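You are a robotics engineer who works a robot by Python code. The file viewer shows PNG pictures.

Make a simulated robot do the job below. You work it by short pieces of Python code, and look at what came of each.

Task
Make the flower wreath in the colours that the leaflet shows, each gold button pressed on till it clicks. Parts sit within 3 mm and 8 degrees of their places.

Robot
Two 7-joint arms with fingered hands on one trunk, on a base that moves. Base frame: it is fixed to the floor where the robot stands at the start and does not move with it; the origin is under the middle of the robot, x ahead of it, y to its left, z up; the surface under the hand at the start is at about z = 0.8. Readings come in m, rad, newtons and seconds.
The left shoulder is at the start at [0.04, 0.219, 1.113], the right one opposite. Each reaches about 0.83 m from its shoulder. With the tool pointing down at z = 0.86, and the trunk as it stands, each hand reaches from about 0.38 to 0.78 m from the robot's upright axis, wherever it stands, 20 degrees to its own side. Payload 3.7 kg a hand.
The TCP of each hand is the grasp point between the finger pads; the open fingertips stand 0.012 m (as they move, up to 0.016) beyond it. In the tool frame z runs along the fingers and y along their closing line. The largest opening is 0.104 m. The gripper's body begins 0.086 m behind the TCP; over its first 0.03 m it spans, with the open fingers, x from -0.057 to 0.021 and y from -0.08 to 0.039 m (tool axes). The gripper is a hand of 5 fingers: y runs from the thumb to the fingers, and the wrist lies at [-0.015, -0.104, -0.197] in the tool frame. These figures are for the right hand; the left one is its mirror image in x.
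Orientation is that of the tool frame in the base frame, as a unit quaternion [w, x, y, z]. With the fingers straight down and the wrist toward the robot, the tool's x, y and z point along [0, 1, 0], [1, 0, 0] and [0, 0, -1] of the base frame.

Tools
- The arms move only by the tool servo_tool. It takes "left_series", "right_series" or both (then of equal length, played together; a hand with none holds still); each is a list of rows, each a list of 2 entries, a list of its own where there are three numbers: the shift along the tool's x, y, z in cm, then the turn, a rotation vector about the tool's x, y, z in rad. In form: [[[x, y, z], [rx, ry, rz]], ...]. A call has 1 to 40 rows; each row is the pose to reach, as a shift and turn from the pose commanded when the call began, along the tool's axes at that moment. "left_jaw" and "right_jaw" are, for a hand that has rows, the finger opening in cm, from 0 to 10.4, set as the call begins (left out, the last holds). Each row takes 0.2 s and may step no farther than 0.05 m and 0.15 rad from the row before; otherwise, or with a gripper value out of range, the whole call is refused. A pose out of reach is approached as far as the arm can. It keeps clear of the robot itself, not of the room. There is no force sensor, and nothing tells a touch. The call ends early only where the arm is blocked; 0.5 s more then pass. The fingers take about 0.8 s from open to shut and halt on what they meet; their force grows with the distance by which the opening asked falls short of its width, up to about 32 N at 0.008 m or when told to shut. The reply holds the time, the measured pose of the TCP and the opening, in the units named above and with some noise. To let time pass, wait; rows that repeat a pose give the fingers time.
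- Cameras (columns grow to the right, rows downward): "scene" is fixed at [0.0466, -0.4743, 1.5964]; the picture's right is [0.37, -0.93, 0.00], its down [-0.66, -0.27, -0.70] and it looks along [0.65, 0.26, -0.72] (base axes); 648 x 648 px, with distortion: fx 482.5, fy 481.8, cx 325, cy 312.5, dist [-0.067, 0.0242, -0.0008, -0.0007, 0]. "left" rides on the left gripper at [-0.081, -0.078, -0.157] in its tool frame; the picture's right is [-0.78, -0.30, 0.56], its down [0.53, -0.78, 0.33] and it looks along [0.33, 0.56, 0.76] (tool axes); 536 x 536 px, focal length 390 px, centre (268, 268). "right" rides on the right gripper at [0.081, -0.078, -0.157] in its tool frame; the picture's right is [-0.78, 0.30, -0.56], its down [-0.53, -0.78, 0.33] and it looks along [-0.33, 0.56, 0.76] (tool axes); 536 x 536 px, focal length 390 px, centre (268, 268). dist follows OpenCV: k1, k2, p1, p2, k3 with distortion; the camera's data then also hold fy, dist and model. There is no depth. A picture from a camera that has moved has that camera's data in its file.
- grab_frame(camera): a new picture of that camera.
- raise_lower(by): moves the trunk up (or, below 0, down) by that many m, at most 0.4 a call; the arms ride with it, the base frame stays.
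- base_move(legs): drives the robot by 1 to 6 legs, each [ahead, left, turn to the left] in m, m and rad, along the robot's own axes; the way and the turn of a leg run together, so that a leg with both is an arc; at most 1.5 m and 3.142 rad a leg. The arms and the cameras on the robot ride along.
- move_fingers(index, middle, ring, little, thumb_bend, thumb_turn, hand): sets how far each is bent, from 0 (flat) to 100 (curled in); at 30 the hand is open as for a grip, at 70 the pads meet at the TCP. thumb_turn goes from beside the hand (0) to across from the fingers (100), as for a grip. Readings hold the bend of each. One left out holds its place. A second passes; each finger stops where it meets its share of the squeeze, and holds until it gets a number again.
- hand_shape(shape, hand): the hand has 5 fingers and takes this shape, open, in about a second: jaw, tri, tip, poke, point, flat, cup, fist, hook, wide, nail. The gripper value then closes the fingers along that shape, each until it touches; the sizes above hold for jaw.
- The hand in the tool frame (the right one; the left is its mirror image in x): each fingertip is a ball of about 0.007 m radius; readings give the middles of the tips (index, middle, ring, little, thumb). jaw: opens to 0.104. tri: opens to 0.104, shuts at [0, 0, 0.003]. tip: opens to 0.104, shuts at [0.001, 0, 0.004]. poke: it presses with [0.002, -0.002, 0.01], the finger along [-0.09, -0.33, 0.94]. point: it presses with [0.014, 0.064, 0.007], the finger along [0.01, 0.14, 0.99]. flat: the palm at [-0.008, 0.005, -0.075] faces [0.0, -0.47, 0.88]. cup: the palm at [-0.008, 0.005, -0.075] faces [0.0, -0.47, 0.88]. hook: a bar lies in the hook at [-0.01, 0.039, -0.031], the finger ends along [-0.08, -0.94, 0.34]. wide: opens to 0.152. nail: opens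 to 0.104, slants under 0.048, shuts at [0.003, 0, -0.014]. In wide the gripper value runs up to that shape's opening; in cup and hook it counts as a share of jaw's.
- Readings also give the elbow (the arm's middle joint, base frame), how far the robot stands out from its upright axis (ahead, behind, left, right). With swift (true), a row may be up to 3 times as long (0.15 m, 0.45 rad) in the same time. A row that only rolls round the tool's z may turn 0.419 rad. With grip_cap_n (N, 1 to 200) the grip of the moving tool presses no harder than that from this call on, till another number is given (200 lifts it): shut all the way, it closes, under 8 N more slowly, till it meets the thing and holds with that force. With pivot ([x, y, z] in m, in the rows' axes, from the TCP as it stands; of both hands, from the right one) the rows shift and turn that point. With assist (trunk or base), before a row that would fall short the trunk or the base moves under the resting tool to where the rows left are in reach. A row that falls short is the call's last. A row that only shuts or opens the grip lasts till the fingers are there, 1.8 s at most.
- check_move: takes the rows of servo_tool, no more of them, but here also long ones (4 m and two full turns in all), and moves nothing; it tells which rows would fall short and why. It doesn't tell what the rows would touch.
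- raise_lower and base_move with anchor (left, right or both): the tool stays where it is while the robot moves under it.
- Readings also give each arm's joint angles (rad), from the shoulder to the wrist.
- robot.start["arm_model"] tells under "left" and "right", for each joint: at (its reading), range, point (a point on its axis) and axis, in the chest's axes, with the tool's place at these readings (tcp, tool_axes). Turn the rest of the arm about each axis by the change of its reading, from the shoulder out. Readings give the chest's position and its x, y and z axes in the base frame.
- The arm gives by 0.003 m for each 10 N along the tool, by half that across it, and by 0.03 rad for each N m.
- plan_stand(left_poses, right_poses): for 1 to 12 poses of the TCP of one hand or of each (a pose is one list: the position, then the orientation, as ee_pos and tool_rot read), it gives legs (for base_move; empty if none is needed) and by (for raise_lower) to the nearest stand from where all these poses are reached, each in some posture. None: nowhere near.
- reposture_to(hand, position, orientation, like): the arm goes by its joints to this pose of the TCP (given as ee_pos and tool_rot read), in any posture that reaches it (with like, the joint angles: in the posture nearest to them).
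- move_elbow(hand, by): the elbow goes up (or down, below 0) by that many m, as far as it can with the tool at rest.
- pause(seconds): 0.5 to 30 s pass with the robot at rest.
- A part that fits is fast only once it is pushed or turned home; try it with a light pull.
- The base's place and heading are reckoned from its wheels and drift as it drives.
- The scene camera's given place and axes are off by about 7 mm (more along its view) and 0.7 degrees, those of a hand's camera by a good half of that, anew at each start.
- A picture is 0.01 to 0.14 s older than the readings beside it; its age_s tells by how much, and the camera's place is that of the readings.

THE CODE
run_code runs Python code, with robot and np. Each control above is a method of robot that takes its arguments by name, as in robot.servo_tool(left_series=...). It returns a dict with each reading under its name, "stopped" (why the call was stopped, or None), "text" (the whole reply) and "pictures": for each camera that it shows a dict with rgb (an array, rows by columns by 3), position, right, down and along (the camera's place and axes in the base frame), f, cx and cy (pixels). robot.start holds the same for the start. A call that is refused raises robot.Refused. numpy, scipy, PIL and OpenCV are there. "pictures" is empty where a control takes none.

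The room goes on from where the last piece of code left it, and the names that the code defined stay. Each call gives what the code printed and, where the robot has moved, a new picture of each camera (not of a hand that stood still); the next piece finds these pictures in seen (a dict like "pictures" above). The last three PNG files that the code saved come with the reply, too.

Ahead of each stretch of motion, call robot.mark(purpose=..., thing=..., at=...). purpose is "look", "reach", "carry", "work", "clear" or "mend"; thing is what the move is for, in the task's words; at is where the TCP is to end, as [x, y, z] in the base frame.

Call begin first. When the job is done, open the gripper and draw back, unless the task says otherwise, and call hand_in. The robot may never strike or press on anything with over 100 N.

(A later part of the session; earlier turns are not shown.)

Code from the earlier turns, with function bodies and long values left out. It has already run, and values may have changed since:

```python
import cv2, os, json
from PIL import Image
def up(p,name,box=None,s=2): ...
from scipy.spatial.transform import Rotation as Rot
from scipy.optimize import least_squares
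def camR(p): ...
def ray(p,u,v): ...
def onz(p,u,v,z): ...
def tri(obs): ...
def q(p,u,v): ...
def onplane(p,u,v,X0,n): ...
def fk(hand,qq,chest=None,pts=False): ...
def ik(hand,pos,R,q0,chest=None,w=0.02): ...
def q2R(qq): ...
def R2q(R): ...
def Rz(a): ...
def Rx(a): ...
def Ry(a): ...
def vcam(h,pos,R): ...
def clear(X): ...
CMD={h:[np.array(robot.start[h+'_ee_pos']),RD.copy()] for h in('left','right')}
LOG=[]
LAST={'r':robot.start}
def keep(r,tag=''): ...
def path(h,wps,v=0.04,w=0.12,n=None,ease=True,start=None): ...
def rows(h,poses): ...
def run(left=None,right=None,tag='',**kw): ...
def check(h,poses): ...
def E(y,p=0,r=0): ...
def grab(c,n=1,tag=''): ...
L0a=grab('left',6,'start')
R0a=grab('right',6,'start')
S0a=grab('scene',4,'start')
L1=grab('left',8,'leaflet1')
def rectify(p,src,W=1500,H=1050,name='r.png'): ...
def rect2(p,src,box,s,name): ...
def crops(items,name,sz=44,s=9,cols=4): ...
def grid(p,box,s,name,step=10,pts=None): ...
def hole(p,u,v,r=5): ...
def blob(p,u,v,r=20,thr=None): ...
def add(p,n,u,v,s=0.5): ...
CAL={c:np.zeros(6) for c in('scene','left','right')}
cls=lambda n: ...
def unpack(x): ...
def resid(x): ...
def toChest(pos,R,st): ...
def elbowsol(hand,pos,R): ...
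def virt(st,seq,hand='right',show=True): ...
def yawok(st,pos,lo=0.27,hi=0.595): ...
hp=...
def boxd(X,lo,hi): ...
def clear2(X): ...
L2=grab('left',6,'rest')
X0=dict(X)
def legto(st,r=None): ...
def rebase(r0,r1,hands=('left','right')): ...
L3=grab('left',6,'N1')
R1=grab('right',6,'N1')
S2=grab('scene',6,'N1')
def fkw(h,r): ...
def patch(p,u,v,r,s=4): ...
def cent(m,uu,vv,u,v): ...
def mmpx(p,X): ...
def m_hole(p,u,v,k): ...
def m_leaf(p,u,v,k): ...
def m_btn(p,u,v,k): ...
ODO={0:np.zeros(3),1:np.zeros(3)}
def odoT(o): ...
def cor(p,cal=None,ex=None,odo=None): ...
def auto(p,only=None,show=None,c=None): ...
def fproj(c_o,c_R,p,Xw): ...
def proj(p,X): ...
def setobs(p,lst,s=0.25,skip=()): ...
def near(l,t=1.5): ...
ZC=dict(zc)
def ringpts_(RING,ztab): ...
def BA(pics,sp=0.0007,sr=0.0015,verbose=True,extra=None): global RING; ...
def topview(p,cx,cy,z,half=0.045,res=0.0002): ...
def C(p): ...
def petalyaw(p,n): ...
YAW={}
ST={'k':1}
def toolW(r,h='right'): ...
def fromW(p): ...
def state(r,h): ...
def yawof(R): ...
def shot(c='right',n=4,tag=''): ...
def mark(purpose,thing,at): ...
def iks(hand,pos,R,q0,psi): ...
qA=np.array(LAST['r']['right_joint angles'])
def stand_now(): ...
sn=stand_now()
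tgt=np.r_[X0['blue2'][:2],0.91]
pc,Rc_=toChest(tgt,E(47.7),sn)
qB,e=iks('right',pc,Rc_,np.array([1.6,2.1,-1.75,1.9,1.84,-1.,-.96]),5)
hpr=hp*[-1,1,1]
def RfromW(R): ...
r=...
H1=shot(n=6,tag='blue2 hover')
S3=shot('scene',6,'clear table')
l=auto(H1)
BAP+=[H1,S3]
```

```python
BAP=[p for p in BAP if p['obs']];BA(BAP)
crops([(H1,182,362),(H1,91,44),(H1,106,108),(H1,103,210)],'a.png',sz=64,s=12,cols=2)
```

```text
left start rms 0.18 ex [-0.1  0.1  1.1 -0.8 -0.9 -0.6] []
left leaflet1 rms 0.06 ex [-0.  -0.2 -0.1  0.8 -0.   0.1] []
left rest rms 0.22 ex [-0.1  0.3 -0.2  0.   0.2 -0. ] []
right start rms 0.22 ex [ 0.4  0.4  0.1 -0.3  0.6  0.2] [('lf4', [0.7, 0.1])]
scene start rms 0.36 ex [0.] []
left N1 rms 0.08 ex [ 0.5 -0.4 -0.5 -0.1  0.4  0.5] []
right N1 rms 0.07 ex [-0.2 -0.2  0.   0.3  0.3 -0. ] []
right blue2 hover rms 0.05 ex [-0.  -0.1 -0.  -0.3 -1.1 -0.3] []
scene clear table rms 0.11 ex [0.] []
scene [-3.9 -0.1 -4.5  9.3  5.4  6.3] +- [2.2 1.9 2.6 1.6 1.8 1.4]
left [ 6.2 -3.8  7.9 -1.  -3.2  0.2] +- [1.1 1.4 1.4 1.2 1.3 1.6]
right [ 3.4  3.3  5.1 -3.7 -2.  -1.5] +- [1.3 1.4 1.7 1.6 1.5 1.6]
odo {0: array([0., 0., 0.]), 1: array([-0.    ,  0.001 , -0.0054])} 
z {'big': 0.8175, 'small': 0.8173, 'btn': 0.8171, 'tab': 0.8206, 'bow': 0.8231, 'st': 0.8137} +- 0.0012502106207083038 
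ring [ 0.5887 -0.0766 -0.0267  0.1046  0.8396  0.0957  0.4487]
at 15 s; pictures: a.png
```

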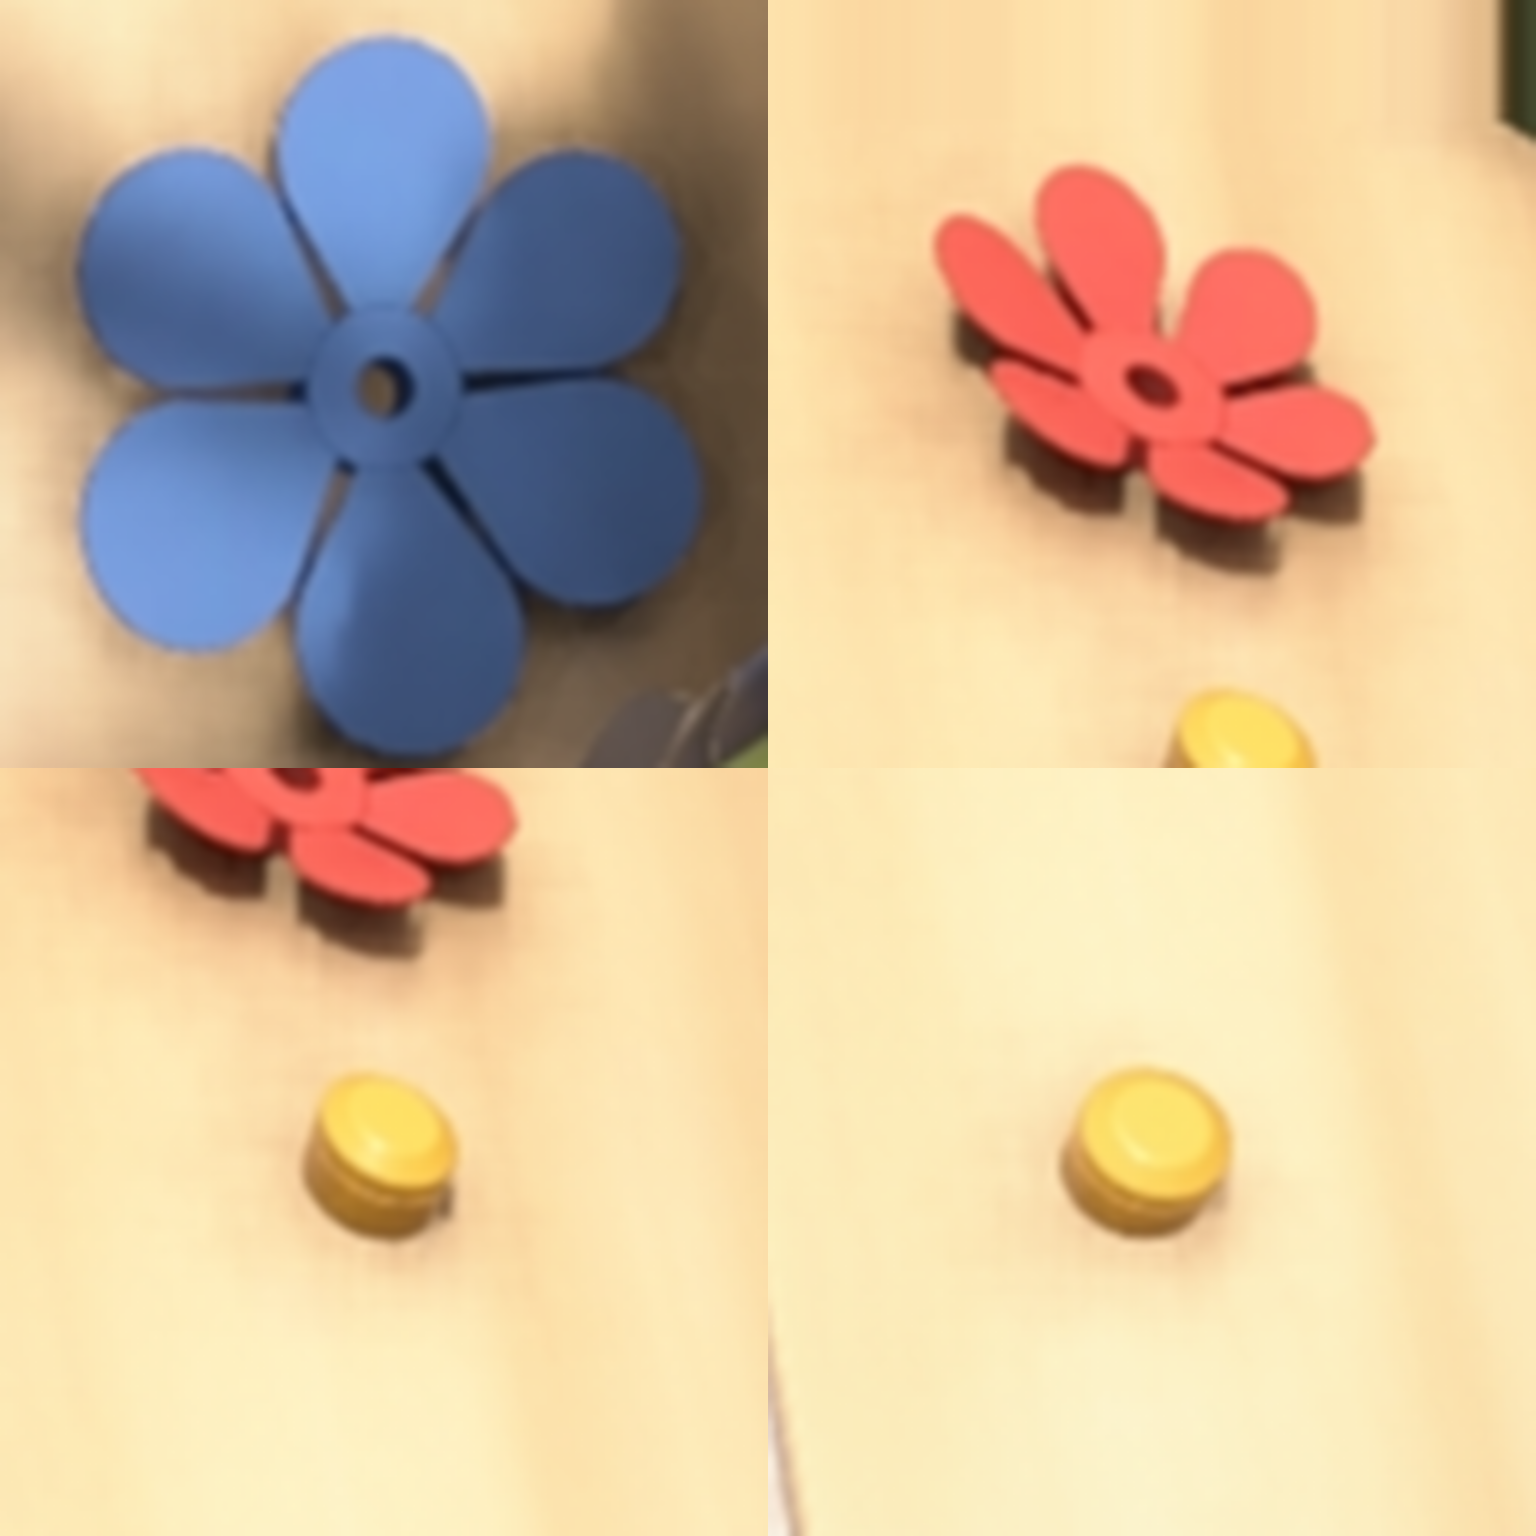

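```python
def stated(h):
    o=[];Rs=[]
    for p in LOG:
        if p['cam']==h and 'r' in p:
            r=p['r'];Rt=q2R(r[h+'_tool_rot']);o.append(Rt.T@(p['position']-r[h+'_ee_pos']));Rs.append(Rt.T@camR(p))
    return np.array(o),Rot.from_matrix(np.array(Rs))
def mount(h,cal=None):
    o,Rs=STATED[h];d=(cal or CAL)[h];return o+Rs@d[:3],Rs@cv2.Rodrigues(d[3:])[0]
STATED={}
for h in('left','right'):
    o,Rs=stated(h);print(h,(o*1000).round(1),np.degrees((Rs*Rs.mean().inv()).as_rotvec()).round(2));STATED[h]=(o.mean(0),Rs.mean().as_matrix());print(mount(h))
def toolcam(h,cal=None):
    o,M=mount(h,cal);return dict(position=o,right=M[:,0],down=M[:,1],along=M[:,2],f=390.5,cx=268.,cy=268.)
def ball(c,X,r=0.007,n=40):
    d=X-c['position'];d/=np.linalg.norm(d);a=np.cross(d,[0,0,1.]);a/=np.linalg.norm(a);b=np.cross(d,a)
    t=np.linspace(0,2*np.pi,n,endpoint=False);return proj(c,X+r*(np.outer(np.cos(t),a)+np.outer(np.sin(t),b)))
ims=[]
for p,h in((H1,'right'),(L3,'left')):
    tips=np.array(p['r'][h+'_fingertips']);c=toolcam(h);row=[]
    for i in(0,4):
        u,v=proj(c,tips[i])[0].astype(int)
        row.append(grid(p,(u-40,v-35,u+40,v+45),9,None,0,np.vstack([ball(c,tips[j]) for j in(0,1,4)])))
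    ims.append(np.hstack(row))
Image.fromarray(np.vstack(ims)).save('a.png')
```

```text
left [[ -83.7  -76.6 -157.6]
 [ -82.   -74.2 -156.5]] [[-0.06 -0.04  0.12]
 [ 0.06  0.04 -0.12]]
(array([-0.0871, -0.0699, -0.1489]), array([[-0.7743,  0.5346,  0.3387],
       [-0.2932, -0.7773,  0.5566],
       [ 0.5608,  0.3317,  0.7586]]))
right [[  80.7  -79.7 -156.8]
 [  79.4  -79.  -157. ]
 [  81.5  -78.9 -155.6]
 [  79.4  -79.2 -156.4]] [[-0.03 -0.08 -0.07]
 [ 0.02  0.14 -0.02]
 [ 0.06 -0.03  0.04]
 [-0.04 -0.02  0.04]]
(array([ 0.0742, -0.0779, -0.1534]), array([[-0.776 , -0.5349, -0.3344],
       [ 0.2983, -0.7782,  0.5526],
       [-0.5558,  0.329 ,  0.7634]]))
Traceback (most recent call last):
  File "code31", line 24, in <module>
    ims.append(np.hstack(row))
               ~~~~~~~~~^^^^^
ValueError: all the input array dimensions except for the concatenation axis must match exactly, but along dimension 0, the array at index 0 has size 720 and the array at index 1 has size 666
at 15 s; pictures: none, as the robot has not moved
```

```python
def zoom(p,u,v,r,s,pts=None,col=(0,255,255)):
    M=np.float32([[1/s,0,u-r+.5/s],[0,1/s,v-r+.5/s]]);n=int(2*r*s)
    im=cv2.warpAffine(p['rgb'],M,(n,n),flags=cv2.INTER_CUBIC|cv2.WARP_INVERSE_MAP)
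    sets=[] if pts is None else pts if isinstance(pts,list) else [pts]
    for P_,cl in zip(sets,[col,(255,0,255),(255,255,0),(255,255,255)]):
        for a,b in P_:
            if np.isfinite(a) and abs(a)<3000 and abs(b)<3000: cv2.circle(im,(int(((a-u+r)*s-.5)*8),int(((b-v+r)*s-.5)*8)),10,cl,-1,cv2.LINE_AA,3)
    return im
def save(ims,name,cols=2):
    while len(ims)%cols: ims.append(ims[0]*0)
    Image.fromarray(np.vstack([np.hstack(ims[i:i+cols]) for i in range(0,len(ims),cols)])).save(name)
ims=[]
for p,h in((H1,'right'),(L3,'left')):
    tips=np.array(p['r'][h+'_fingertips']);c=toolcam(h);c0=toolcam(h,{h:np.zeros(6)})
    for i in(0,4):
        u,v=proj(c,tips[i])[0]
        ims.append(zoom(p,u,v,40,9,[np.vstack([ball(cc,tips[j]) for j in(0,1,4)]) for cc in(c,c0)]))
save(ims,'a.png')
```

```text
at 15 s; pictures: a.png
```

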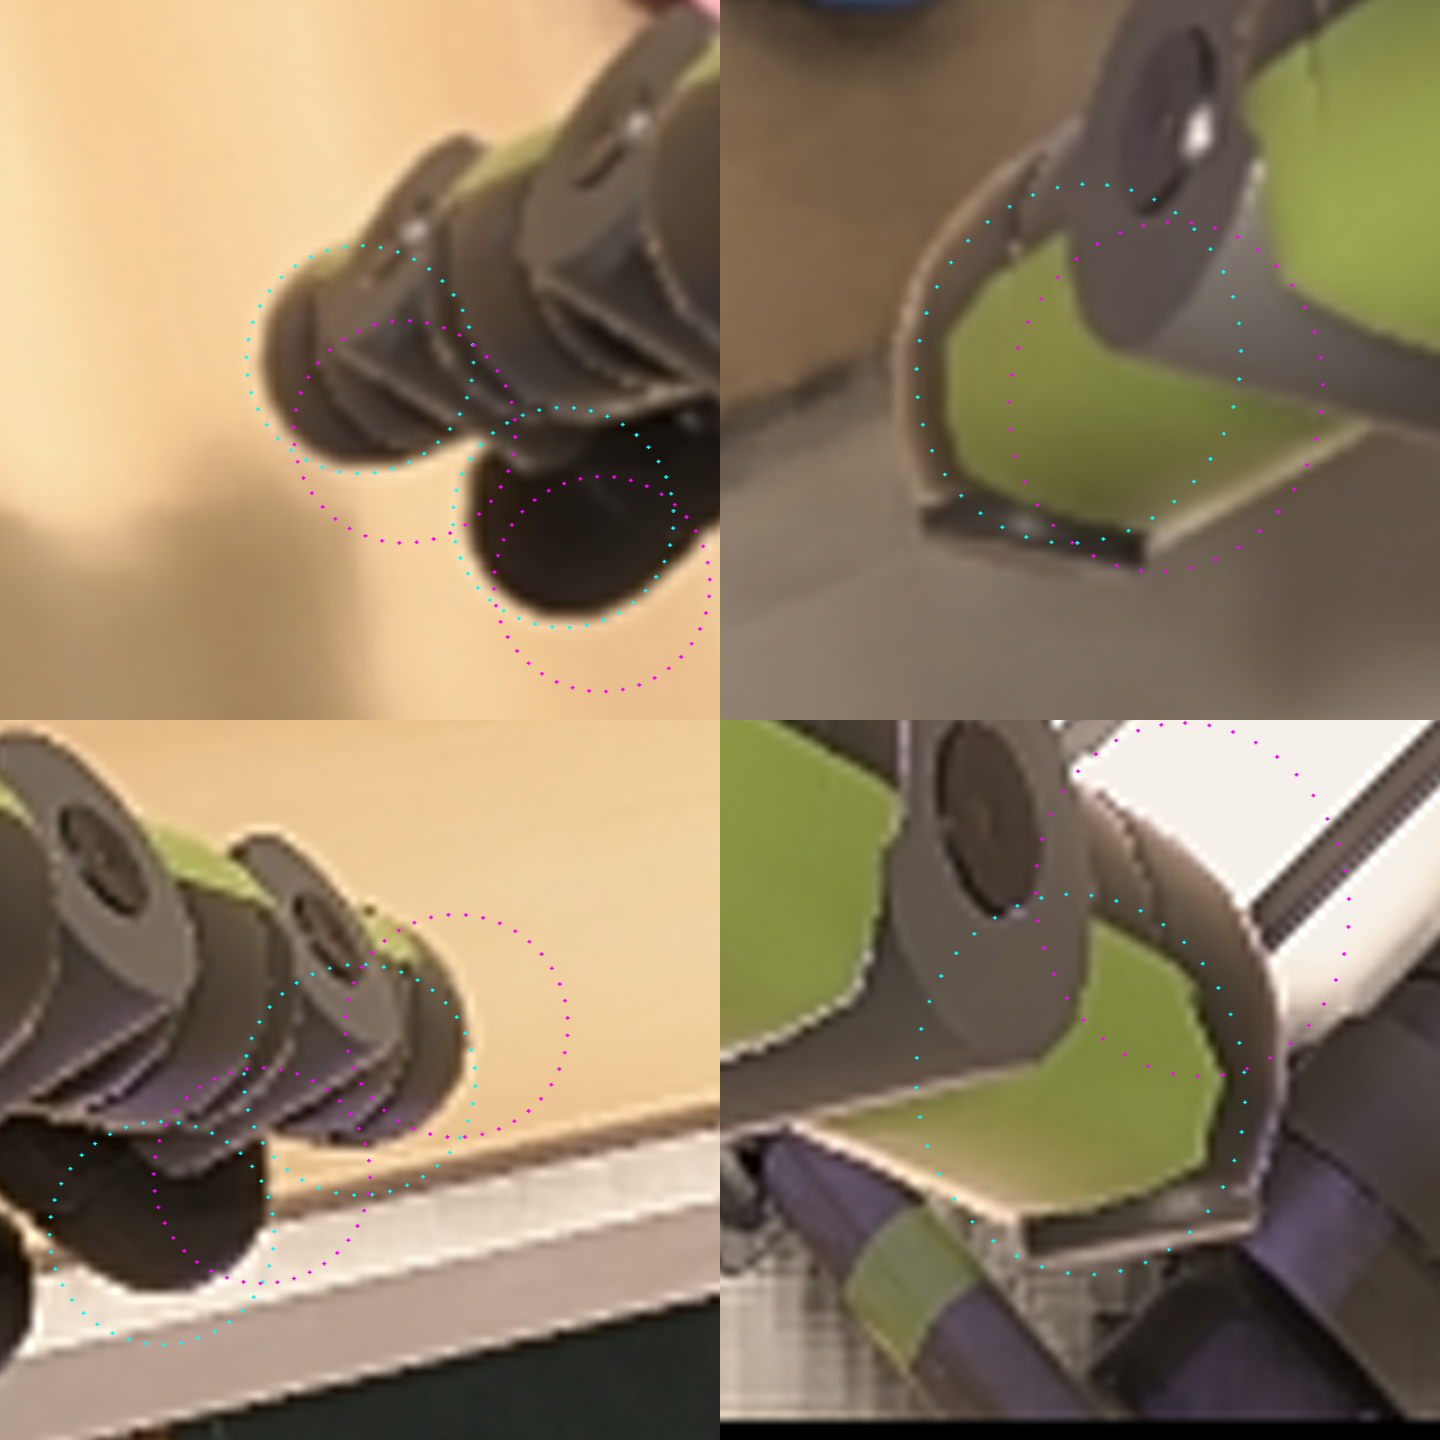

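```python
TIPOBS=[]
for p,h,offs in((H1,'right',[(0.2,0),(0.3,0.3)]),(L3,'left',[(0.7,-3.5),(0.9,-4.4)])):
    tips=np.array(p['r'][h+'_fingertips']);c=toolcam(h)
    for i in(0,1): TIPOBS.append((h,tips[i],proj(c,tips[i])[0]+offs[i]))
def tipres(cal,zc): return np.concatenate([(proj(toolcam(h,cal),t)[0]-uv)/1.0 for h,t,uv in TIPOBS])
BA(BAP,extra=tipres)
def samp(p,uv):
    if 'F' not in p: p['F']=p['rgb'].astype(np.float32)
    return cv2.remap(p['F'],uv[...,0].astype(np.float32),uv[...,1].astype(np.float32),cv2.INTER_CUBIC,borderMode=cv2.BORDER_REPLICATE)
def edges(p,uv,nr,k=3.,inside=None,minc=25,w=2.0):
    """offset along the normals nr to the colour edge, and a weight"""
    dt=.25;t=np.arange(-k-w-1,k+w+1+1e-6,dt);S=samp(p,uv[:,None]+t[None,:,None]*nr[:,None]);j=int(round(w/dt))
    idx=np.arange(j+4,len(t)-j-4);g=np.linalg.norm(S[:,idx+4]-S[:,idx-4],axis=2)
    if inside is not None: g=g*inside(S[:,idx-j],S[:,idx+j])
    i=idx[(g*(1-0.3*np.abs(t[idx])/k)).argmax(1)];ar=np.arange(len(uv))
    a=(S[ar,i-j]+S[ar,i-j-2])/2;b=(S[ar,i+j]+S[ar,i+j+2])/2;d=a-b;c=np.linalg.norm(d,axis=1)
    seg=S[ar[:,None],i[:,None]+np.arange(-j,j+1)];f=np.clip(((seg-b[:,None])*d[:,None]).sum(2)/(c[:,None]**2+1e-6),0,1)
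    off=t[i-j]+(f.sum(1)-.5*(f[:,0]+f[:,-1]))*dt
    H,W=p['rgb'].shape[:2];ok=(c>minc)&(g.max(1)>minc*0.4)&(uv>3).all(1)&(uv[:,0]<W-4)&(uv[:,1]<H-4)
    return off,ok*np.minimum(c/60,1)
def chrom(c): return c/(np.linalg.norm(c,axis=-1,keepdims=True)+8)
def likecol(ref,tol=0.10):
    r=chrom(np.array(ref,np.float32))
    def f(a,b):
        da=np.linalg.norm(chrom(a)-r,axis=-1);db=np.linalg.norm(chrom(b)-r,axis=-1)
        return np.exp(-(da/tol)**2)*((db>da+0.02)|(np.linalg.norm(b,axis=-1)<0.7*np.linalg.norm(a,axis=-1)))
    return f
PHI=np.radians(np.linspace(-85,85,15))
def petal(sh,phi=PHI):
    rc,r0,r2,r3,zc_,m,qd_=sh
    rho=r0+r2*np.cos(2*phi)+r3*np.cos(3*phi);s=rho*np.cos(phi);w=rho*np.sin(phi)
    return np.c_[rc+s,w,zc_+m*s+qd_*s*s]/1000
RZ6=np.array([Rz(60*i) for i in range(6)])
def flower(sh):
    """outline points and their neighbours, origin at the hole's top"""
    a=petal(sh);b=petal(sh,PHI+0.01);return np.einsum('kij,nj->kni',RZ6,a).reshape(-1,3),np.einsum('kij,nj->kni',RZ6,b).reshape(-1,3)
def circle(r,z=0,n=16,a0=0,a1=2*np.pi):
    t=np.linspace(a0,a1,n,endpoint=False);return np.c_[r*np.cos(t),r*np.sin(t),np.full(n,z)],np.c_[r*np.cos(t+.01),r*np.sin(t+.01),np.full(n,z)]
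def norm2(c,A,B):
    uv=proj(c,A);d=proj(c,B)-uv;d/=np.linalg.norm(d,axis=1,keepdims=True)+1e-12
    return uv,np.c_[-d[:,1],d[:,0]]
def refcol(p,c,pos,R,r):
    a=np.radians(np.arange(6)*60);uv=proj(c,pos+np.c_[r*np.cos(a),r*np.sin(a),np.full(6,0.003)]@R.T)
    return np.median(samp(p,uv[None])[0],0)
SH={'big':np.array([26,12,0,0,5,.3,0.]),'small':np.array([20,8,0,0,6,.5,0.])}
def fitshape(kind,views):
    nm=sorted({n for p,n in views});x=np.r_[SH[kind],np.ravel([[0,0,YAW[n]] for n in nm])];cs=[C(p) for p,n in views]
    def pts(x,n):
        j=7+3*nm.index(n);A,B=flower(x[:7]);R=Rz(x[j+2]);o=X0[n]+[x[j]/1000,x[j+1]/1000,0];return o+A@R.T,o+B@R.T
    for k in(4,3,2,1.5,1.5):
        M=[]
        for (p,n),c in zip(views,cs):
            uv,nr=norm2(c,*pts(x,n));off,w=edges(p,uv,nr,k,likecol(refcol(p,c,X0[n],Rz(YAW[n]),.016)),w=1.5);M.append((uv+off[:,None]*nr,nr,w))
        f=lambda x:np.concatenate([((proj(c,pts(x,n)[0])-m[0])*m[1]).sum(1)*m[2] for (p,n),c,m in zip(views,cs,M)]+[x[7:].reshape(-1,3)[:,:2].ravel()*2])
        s=least_squares(f,x,loss='cauchy',f_scale=.3,max_nfev=20);x=s.x
    SH[kind]=x[:7];print(kind,x[:7],{n:x[7+3*i:10+3*i].round(2).tolist() for i,n in enumerate(nm)},np.median(np.abs(s.fun[s.fun!=0])))
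    for i,n in enumerate(nm): YAW[n]=x[9+3*i]
    return [zoom(p,*proj(c,X0[n])[0],48*mmpx(c,X0[n]),400/(96*mmpx(c,X0[n]))+1e-6,proj(c,pts(x,n)[0])) for (p,n),c in zip(views,cs)]
i1=fitshape('big',[(H1,'blue2'),(L2,'blue2'),(S3,'blue2'),(L0a,'blue1'),(R1,'blue1'),(L0a,'pink1'),(L1,'pink1'),(L3,'pink2')])
i2=fitshape('small',[(H1,'red2'),(R1,'red2'),(R0a,'red2'),(L3,'red2'),(L0a,'yellowS'),(L2,'yellowS'),(L1,'yellowS'),(R1,'orange')])
save(i1+i2,'a.png',4)
```

```text
left start rms 0.17 ex [-0.4 -0.3  1.7 -0.4 -1.5 -0.8] []
left leaflet1 rms 0.06 ex [ 0.3 -0.2 -0.2  0.8  0.8  0.5] []
left rest rms 0.22 ex [ 0.   0.1 -0.2  0.3  0.3  0.1] []
right start rms 0.22 ex [ 0.3  0.7  0.  -0.4  0.6  0.2] [('lf4', [0.7, 0.1])]
scene start rms 0.35 ex [0.] []
left N1 rms 0.08 ex [ 0.5 -0.7 -0.5  0.1  0.3  0.3] []
right N1 rms 0.08 ex [-0.3 -0.2  0.   0.2  0.2 -0. ] []
right blue2 hover rms 0.05 ex [-0.2  0.   0.1 -0.4 -1.4 -0.4] []
scene clear table rms 0.11 ex [0.] []
scene [-4.6 -0.1 -6.7  9.1  5.2  6. ] +- [1.9 1.7 2.  1.6 1.8 1.3]
left [ 6.  -1.9  6.6 -0.9 -3.2 -0.1] +- [0.5 0.5 1.3 1.1 1.2 1.4]
right [ 3.1  3.4  3.7 -3.6 -2.  -2. ] +- [0.5 0.5 1.5 1.6 1.5 1.4]
odo {0: array([0., 0., 0.]), 1: array([ 0.0002,  0.0014, -0.0056])} 
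z {'big': 0.8175, 'small': 0.8172, 'btn': 0.817, 'tab': 0.8205, 'bow': 0.8229, 'st': 0.8136} +- 0.0010303054616048661 
ring [ 0.5878 -0.0757 -0.0262  0.1048  0.8395  0.0959  0.4487]
big [28.0743 10.8288 -1.1657  0.1055  3.8561  0.2611  0.0008] {'blue1': [0.0, -0.01, -30.24], 'blue2': [-0.22, 0.05, 17.45], 'pink1': [0.18, 0.09, 19.4], 'pink2': [-0.0, -0.03, -5.74]} 0.11808834711723604
small [18.4605  7.6329 -0.3148  0.0043  4.1721  0.4384 -0.0027] {'orange': [-0.2, 0.06, -12.05], 'red2': [-0.06, 0.13, -19.73], 'yellowS': [0.27, 0.04, -15.46]} 0.1473896790267618
at 15 s; pictures: a.png
```

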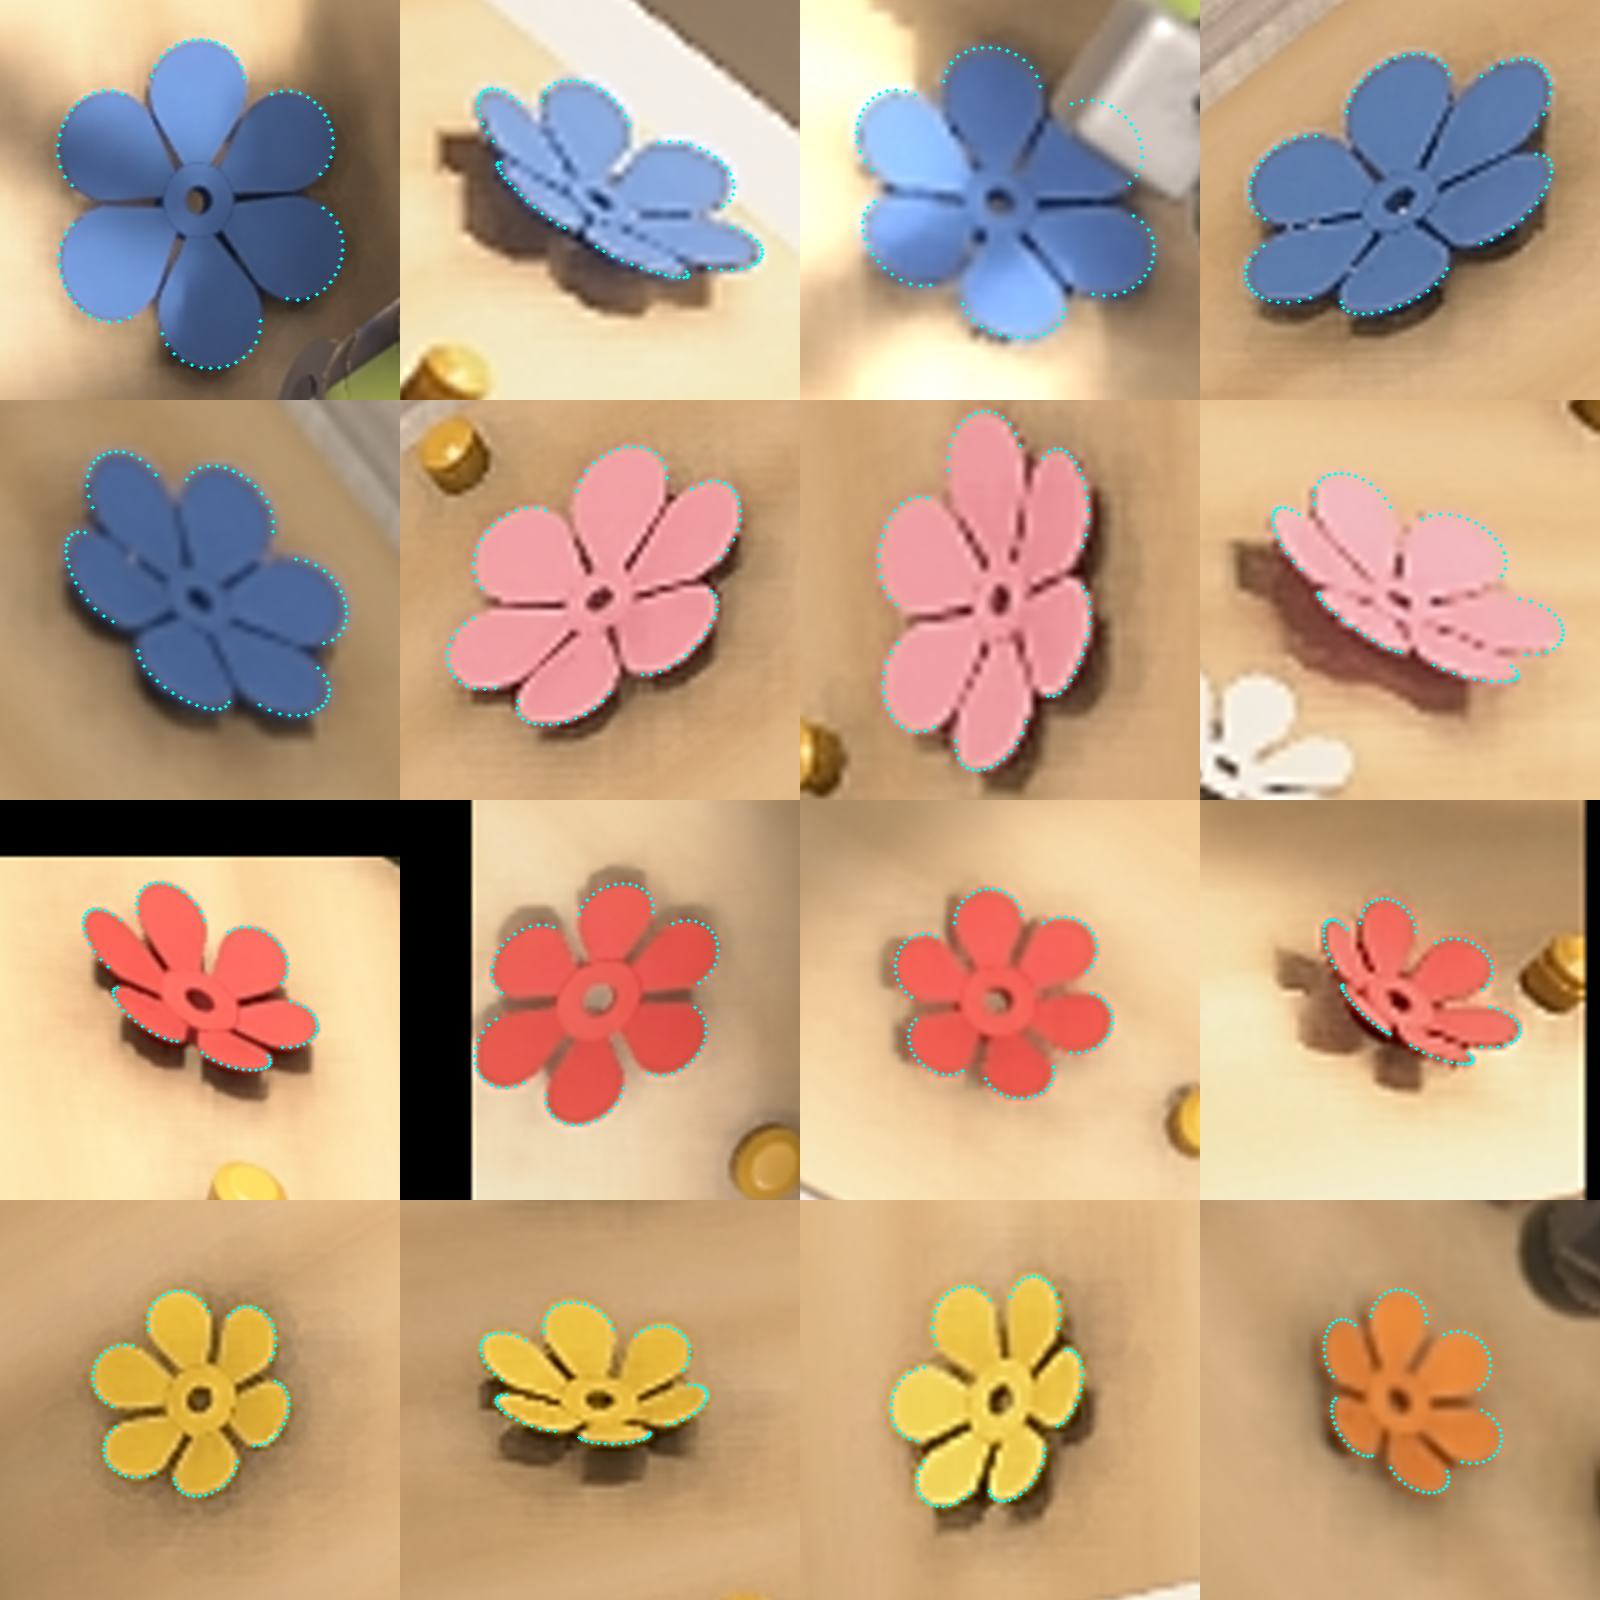

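```python
ZT=ZC['st']
def grasp_pose(n,yaw,z,off=0.002):
    R=E(yaw);return np.r_[X0[n][:2],z]+R@[0.0005,off,0],R
g,Rg=grasp_pose('blue2',YAW['blue2']+30,ZT+0.036)
mark('reach','big blue flower',g)
r=run(right=path('right',[(g,Rg)],v=0.025),right_jaw=7.8);H2=shot(n=4,tag='blue2 low')
l=auto(H2);print([(o[0],)+tuple(map(float,o[3:])) for o in l]);up(H2,'a.png',None,2.5)
```

```text
right: pos [ 0.4763 -0.5102  0.8493] err(mm) [-0.7  0.7 -0.3] rot err [0.15 0.06 0.03] w 0.0766 q [ 1.43  2.12 -1.72  1.94  2.1  -0.86 -0.99] elbow [ 0.14 -0.61  1.13]
   tips [[8.7, 45.3, 3.8], [-8.9, 44.6, 3.8], [-25.2, -6.5, -54.9], [-36.3, -8.1, -62.8], [-0.7, -44.7, 3.5]] bend [41.0, 41.0, 95.0, 96.0, 40.0, 99.0]
t 16.0 stopped None chest [0.0934, -0.101, 1.1081]
[('pink2', 16.0, -0.2, 0.4), ('yellowB', 11.0, 0.3, 0.0), ('white2', 19.0, -0.4, 0.1), ('red1', 4.0, -0.0, -0.5), ('orange', 9.0, 0.0, -0.3), ('bD', 243.0, 0.5, -0.2), ('bF', 313.0, -1.8, 0.2), ('bG', 296.0, -1.8, 0.9)]
at 16 s; pictures: scene, right, a.png
```

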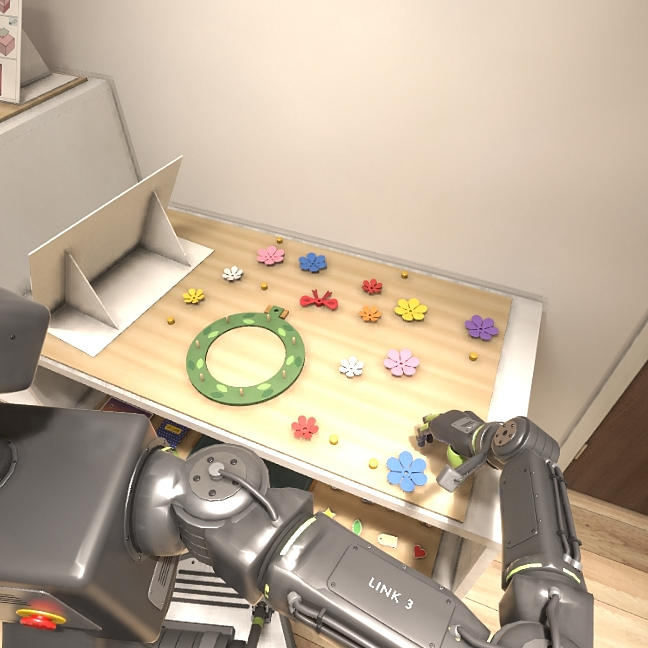

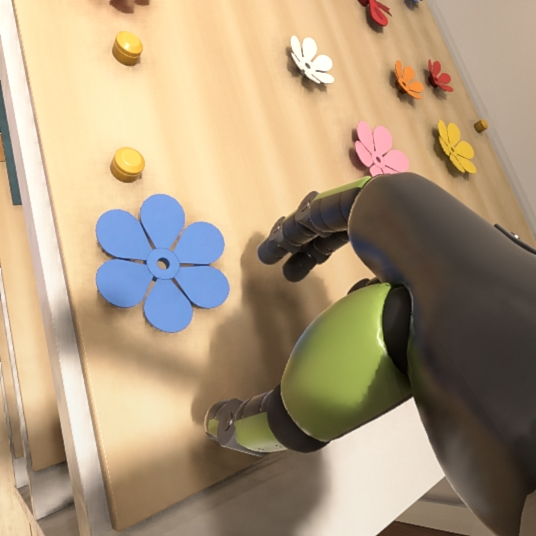

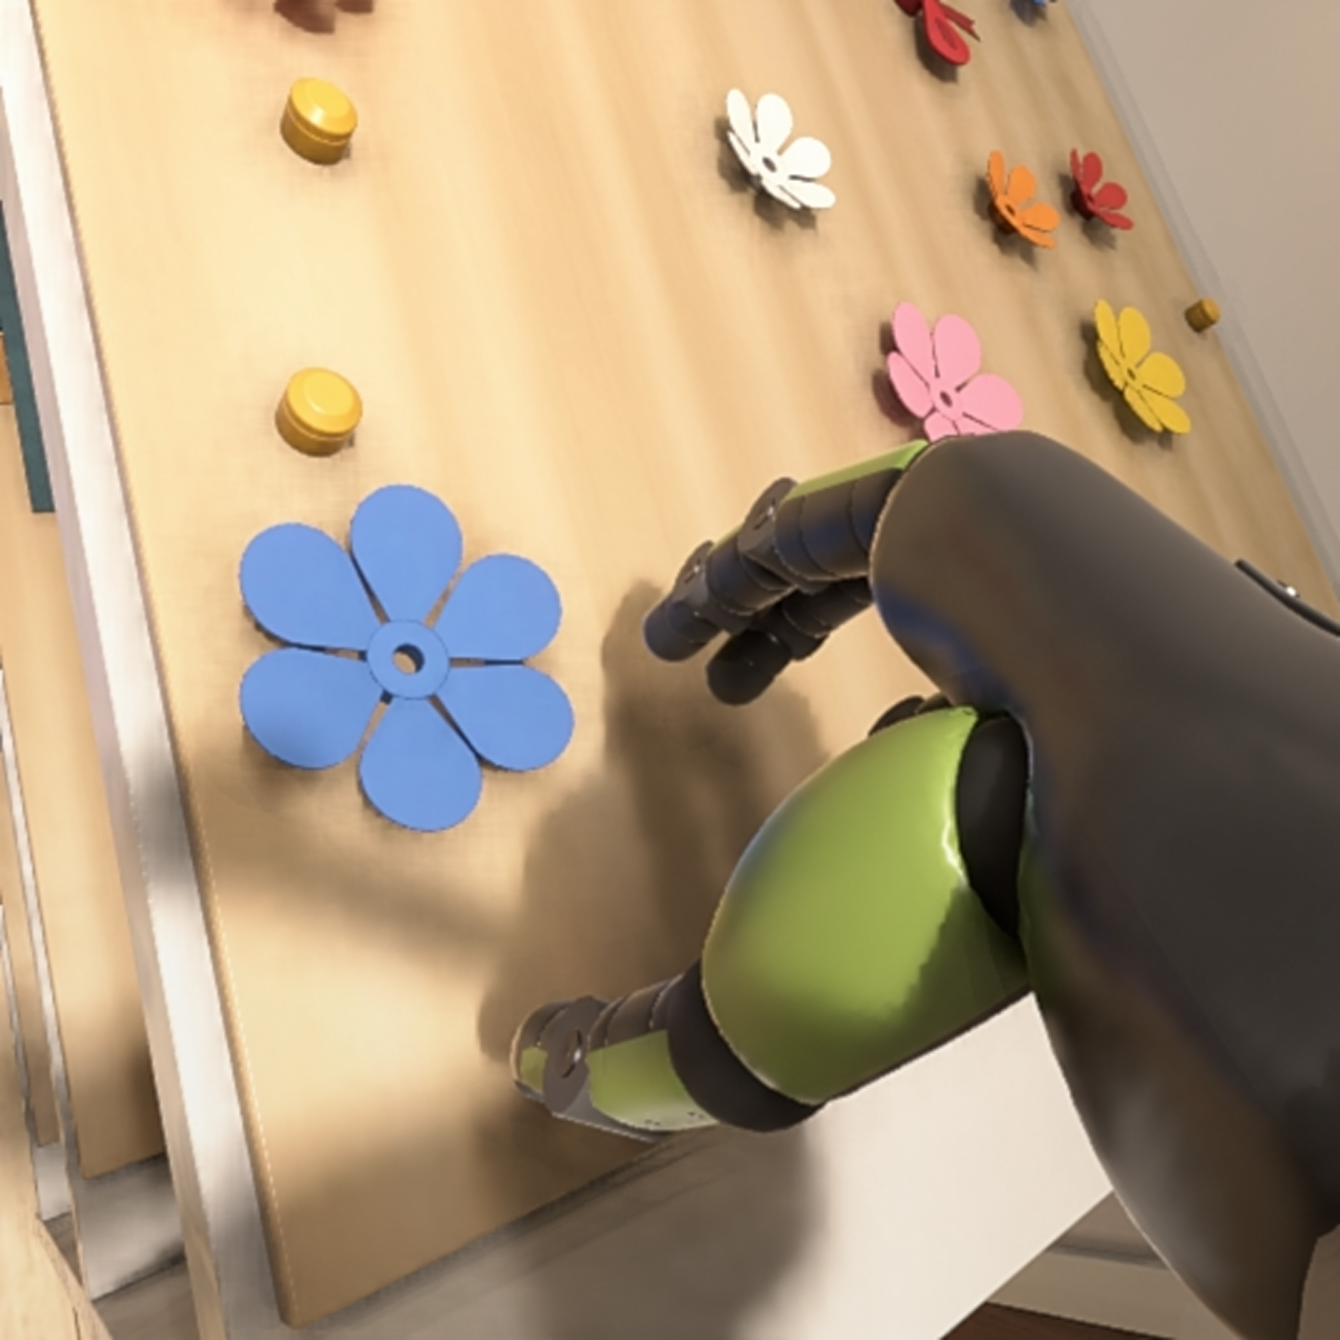

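```python
S4=shot('scene',4,'after shift')
print([(o[0],)+tuple(map(float,o[3:])) for o in auto(S4)])
setobs(H2,l);H2['obs'].pop('red1',None);BAP.append(H2);BA(BAP,extra=tipres)
def fitflower(p,c,kind,pos,R,free='xyw',ks=(5,3,2,1.5),show=False,ref=None,prior=None,mask=None):
    """pose of a flower (origin: top of its hole) from one or more views; free: x y z w(yaw) t(tilt)"""
    views=list(zip(p,c)) if isinstance(p,list) else [(p,c)]
    A,B=flower(SH[kind]);idx=[i for i,k in enumerate('xyzttw') if k in free];x=np.zeros(len(idx));pos=np.array(pos,float)
    def pose(x):
        d=np.zeros(6);d[idx]=x;return pos+d[:3]/1000,cv2.Rodrigues(np.radians(d[3:]))[0]@R
    for k in ks:
        o,Q=pose(x);M=[];Hh=[]
        for p_,c_ in views:
            uv,nr=norm2(c_,o+A@Q.T,o+B@Q.T);rf=refcol(p_,c_,o,Q,.016) if ref is None else ref
            off,w=edges(p_,uv,nr,k,likecol(rf),w=1.5 if k<3 else 2,minc=18);M.append((uv+off[:,None]*nr,nr,w))
            h=None
            if k<=2 and mask!='nohole':
                u,v=proj(c_,o)[0];h=m_hole(p_,u,v,mmpx(c_,o))
                if h is not None and(np.hypot(h[0]-u,h[1]-v)>2.5 or h[3]): h=None
            Hh.append(h)
        def f(x):
            o,Q=pose(x);r=[((proj(c_,o+A@Q.T)-m[0])*m[1]).sum(1)*m[2] for (p_,c_),m in zip(views,M)]
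            r+=[(proj(c_,o)[0]-h[:2])*2 for (p_,c_),h in zip(views,Hh) if h]
            return np.concatenate(r+[x*0.002])
        s=least_squares(f,x,loss='cauchy',f_scale=.3 if k<=2 else 1.,max_nfev=25);x=s.x
    o,Q=pose(x);n=len(A)*len(views);e=s.fun[:n];w=np.concatenate([m[2] for m in M])
    info=dict(n=int(((np.abs(e)<.5)&(w>0)).sum()),med=round(float(np.median(np.abs(e[w>0]))),2),hole=[None if h is None else (proj(c_,o)[0]-h[:2]).round(2).tolist() for (p_,c_),h in zip(views,Hh)])
    if show is not False:
        for p_,c_ in views:
            k=mmpx(c_,o);rr=(48 if kind=='big' else 40)*k;show.append(zoom(p_,*proj(c_,o)[0],rr,350/rr+1e-6,[proj(c_,o+A@Q.T),proj(c_,o+circle(.0034)[0]@Q.T)]))
    return o,Q,info
def eul(R): return Rot.from_matrix(R).as_euler('ZYX',degrees=True).round(1)
c=C(H2);o=onz(c,163.2,263,ZC['big']);ims=[]
o,Q,info=fitflower(H2,c,'big',o,Rz(17.5),'xyw',show=ims);print(o,eul(Q),info,X0['blue2'])
print(*fitflower(H2,c,'big',o,Q,'xyzwt',show=ims))
o2,Q2,info=fitflower(S4,C(S4),'big',o,Q,'xyw',ks=(3,2,1.5),show=ims);print(o2,eul(Q2),info)
save(ims,'a.png',2)
```

```text
[('pink1', 19.0, 0.0, 0.1), ('pink2', 30.0, 0.1, -0.0), ('blue1', 17.0, -0.1, -0.1), ('purple', 23.0, -0.1, -0.0), ('yellowB', 27.0, 0.1, 0.1), ('white1', 25.0, -0.1, 0.0), ('white2', 14.0, -0.0, 0.0), ('red1', 22.0, -0.1, 0.1), ('red2', 20.0, -0.2, -0.3), ('orange', 21.0, -0.1, -0.1), ('yellowS', 22.0, -0.0, 0.1), ('bow', 26.0, 0.1, -0.0), ('bA', 256.0, 0.0, 0.2), ('bB', 306.0, -0.1, -0.1), ('bC', 293.0, -0.0, -0.1), ('bD', 309.0, -0.0, 0.0), ('bE', 300.0, -0.1, 0.0), ('bF', 309.0, -0.3, 0.2), ('bG', 317.0, 0.2, 0.5), ('lf0', 205.0, 0.1, -0.0), ('lf1', 202.0, -0.1, -0.0), ('lf2', 210.0, 0.0, 0.1), ('lf3', 225.0, 0.1, 0.1), ('lf4', 240.0, 0.2, -0.0), ('lf5', 213.0, 0.0, 0.0), ('lf6',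 207.0, 0.0, -0.0)]
left start rms 0.17 ex [-0.3 -0.3  1.7 -0.4 -1.4 -0.8] []
left leaflet1 rms 0.06 ex [ 0.3 -0.2 -0.2  0.9  0.7  0.5] []
left rest rms 0.22 ex [-0.   0.1 -0.2  0.3  0.2 -0.1] []
right start rms 0.22 ex [ 0.3  0.7 -0.1 -0.3  0.8  0. ] [('lf4', [0.7, 0.1])]
scene start rms 0.35 ex [0.] []
left N1 rms 0.08 ex [ 0.5 -0.6 -0.6 -0.   0.3  0.4] []
right N1 rms 0.09 ex [-0.3 -0.  -0.1  0.   0.4 -0. ] []
right blue2 hover rms 0.06 ex [-0.6  0.3 -0.3 -0.2 -1.  -0.5] []
scene clear table rms 0.11 ex [0.] []
right blue2 low rms 0.08 ex [ 0.4 -0.4  0.6 -0.2 -0.7  0.3] []
scene [-4.5 -0.2 -6.7  8.8  5.2  6.1] +- [1.9 1.7 1.9 1.5 1.7 1.2]
left [ 5.9 -1.9  6.7 -0.9 -3.   0.1] +- [0.5 0.5 1.3 1.1 1.2 1.3]
right [ 3.3  3.3  3.8 -4.1 -2.7 -1.8] +- [0.5 0.5 1.4 1.4 1.3 1.3]
odo {0: array([0., 0., 0.]), 1: array([ 0.0003,  0.0014, -0.0053])} 
z {'big': 0.8172, 'small': 0.817, 'btn': 0.8168, 'tab': 0.8203, 'bow': 0.8227, 'st': 0.8134} +- 0.000975467199418685 
ring [ 0.5878 -0.0758 -0.0264  0.1048  0.8393  0.0959  0.4487]
[ 0.4537 -0.4601  0.8172] [18.2  0.   0. ] {'n': 63, 'med': 0.39, 'hole': [[0.08, 0.03]]} [ 0.476  -0.5128  0.8172]
[ 0.4542 -0.4597  0.816 ] [[ 0.9505 -0.3106 -0.0022]
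 [ 0.3106  0.9505  0.0012]
 [ 0.0017 -0.0018  1.    ]] {'n': 83, 'med': 0.18, 'hole': [[0.03, 0.05]]}
[ 0.4534 -0.4603  0.8172] [18.1  0.   0. ] {'n': 88, 'med': 0.18, 'hole': [[-0.16, 0.62]]}
at 16 s; pictures: a.png
```

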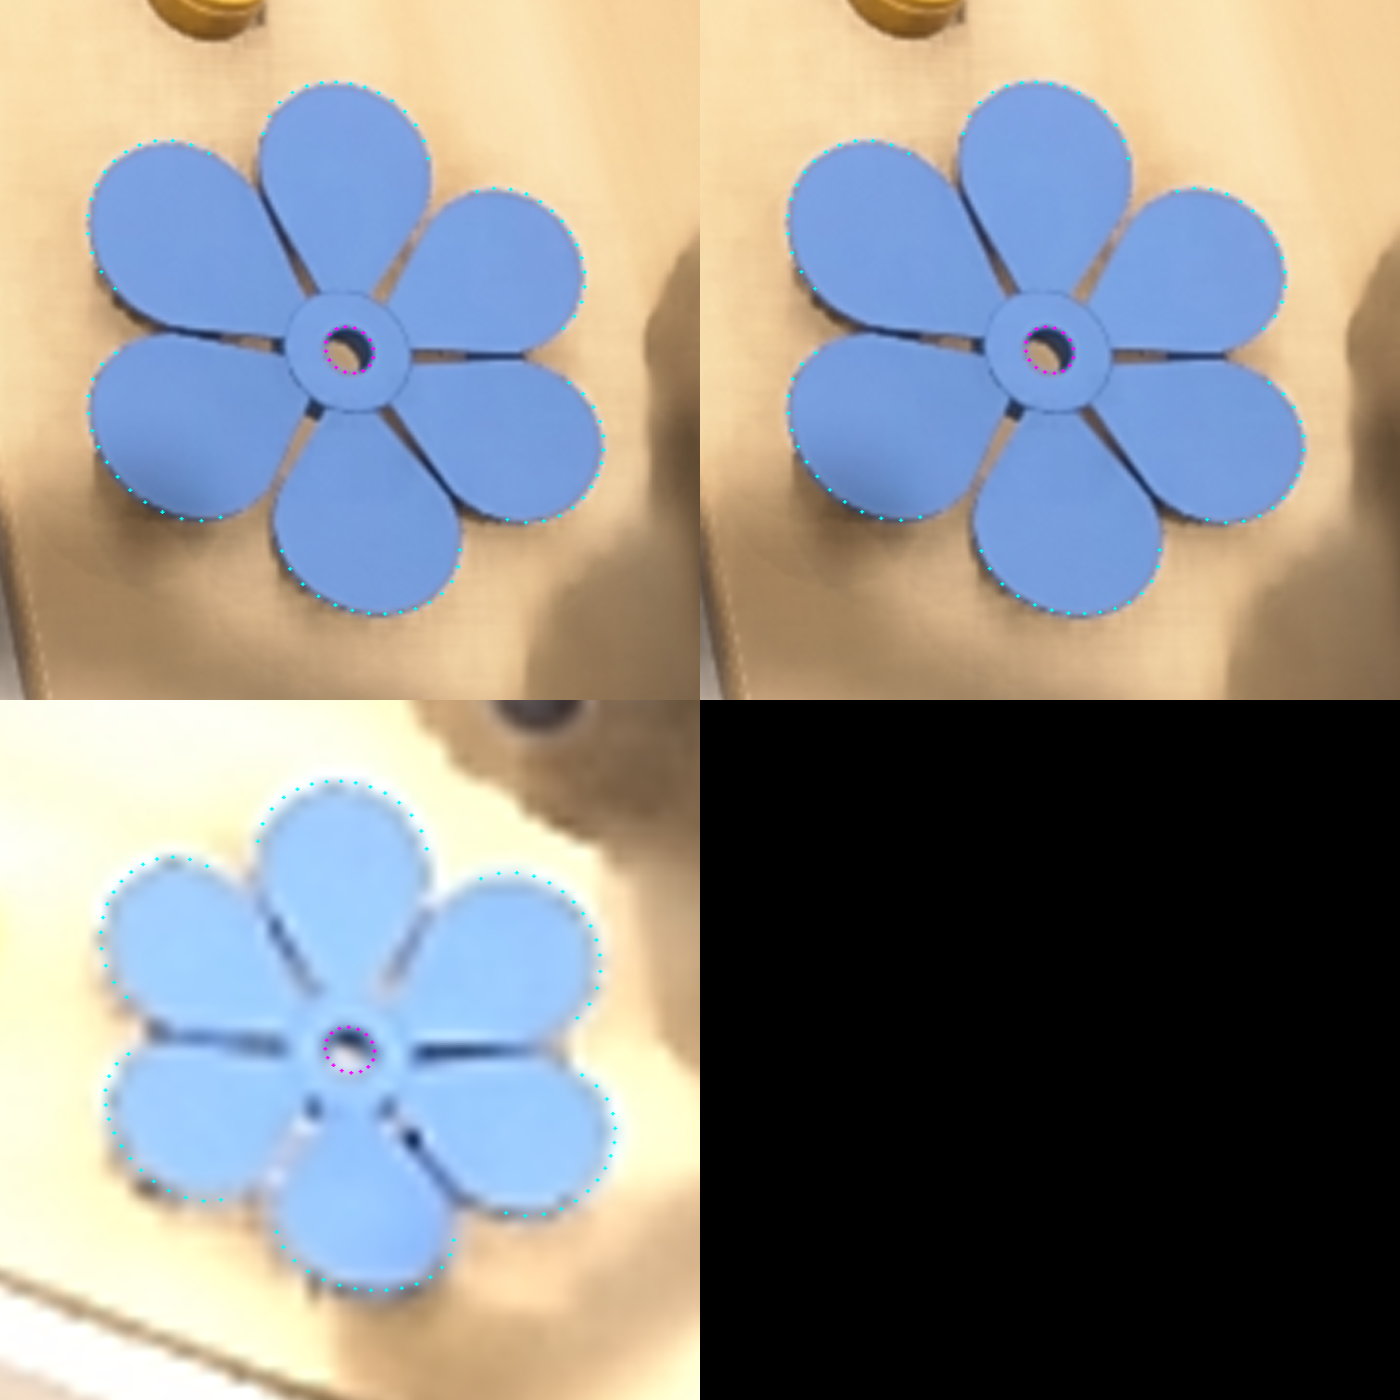

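```python
X0['blue2_old']=X0['blue2'].copy()
for p in BAP:
    if 'blue2' in p['obs']: p['obs']['blue2o']=p['obs'].pop('blue2')
X0['blue2o']=X0['blue2'].copy();X0['blue2']=o.copy();YAW['blue2']=eul(Q)[0]
_cls=cls
cls=lambda n:'big' if n=='blue2o' else _cls(n)
ZT=ZC['st']
def toolV(p,h='right'):
    """tool pose in the room from the calibrated camera pose of picture p"""
    c=C(p);o,M=mount(h);R=np.array([c['right'],c['down'],c['along']]).T@M.T;return c['position']-R@o,R
for p in(H1,H2):
    tp,tR=toolV(p);print((tp-p['cmd'][0])*1000,np.degrees(Rot.from_matrix(tR@p['cmd'][1].T).as_rotvec()))
g,Rg=grasp_pose('blue2',YAW['blue2']+30,ZT+0.0128)
mark('mend','big blue flower',g)
pl=path('right',[(g+[0,0,0.017],Rg),(g,Rg)],v=0.018)
r=run(right=pl);H3=shot(n=4,tag='blue2 down')
ims=[];o3,Q3,info=fitflower(H3,C(H3),'big',X0['blue2'],Rz(YAW['blue2']),'xyw',show=ims);print(o3,eul(Q3),info)
tp,tR=toolV(H3);print(tp,tR.T@(o3-tp)*1000);save(ims,'a.png',1)
```

```text
[0.0246 1.7352 0.2751] [ 0.1029 -0.0362  0.2565]
[ 0.0506  1.7735 -0.1263] [0.1578 0.0213 0.092 ]
right: pos [ 0.4556 -0.4567  0.8252] err(mm) [ 1.   1.6 -1. ] rot err [ 0.26  0.02 -0.34] w 0.0789 q [ 1.39  2.13 -1.81  2.13  1.95 -0.68 -0.85] elbow [ 0.14 -0.61  1.13]
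   tips [[8.9, 46.4, 4.1], [-9.3, 45.6, 4.0], [-25.1, -7.7, -54.3], [-37.0, -8.0, -62.2], [-0.1, -47.1, 3.1]] bend [40.0, 40.0, 95.0, 96.0, 39.0, 99.0]
t 17.9 stopped None chest [0.0934, -0.1009, 1.1107]
[ 0.4526 -0.4604  0.8172] [17.7  0.   0. ] {'n': 47, 'med': 0.23, 'hole': [[0.07, 0.37]]}
[ 0.4544 -0.4564  0.8256] [-1.3936 -4.1232  8.4055]
at 18 s; pictures: scene, right, a.png
```

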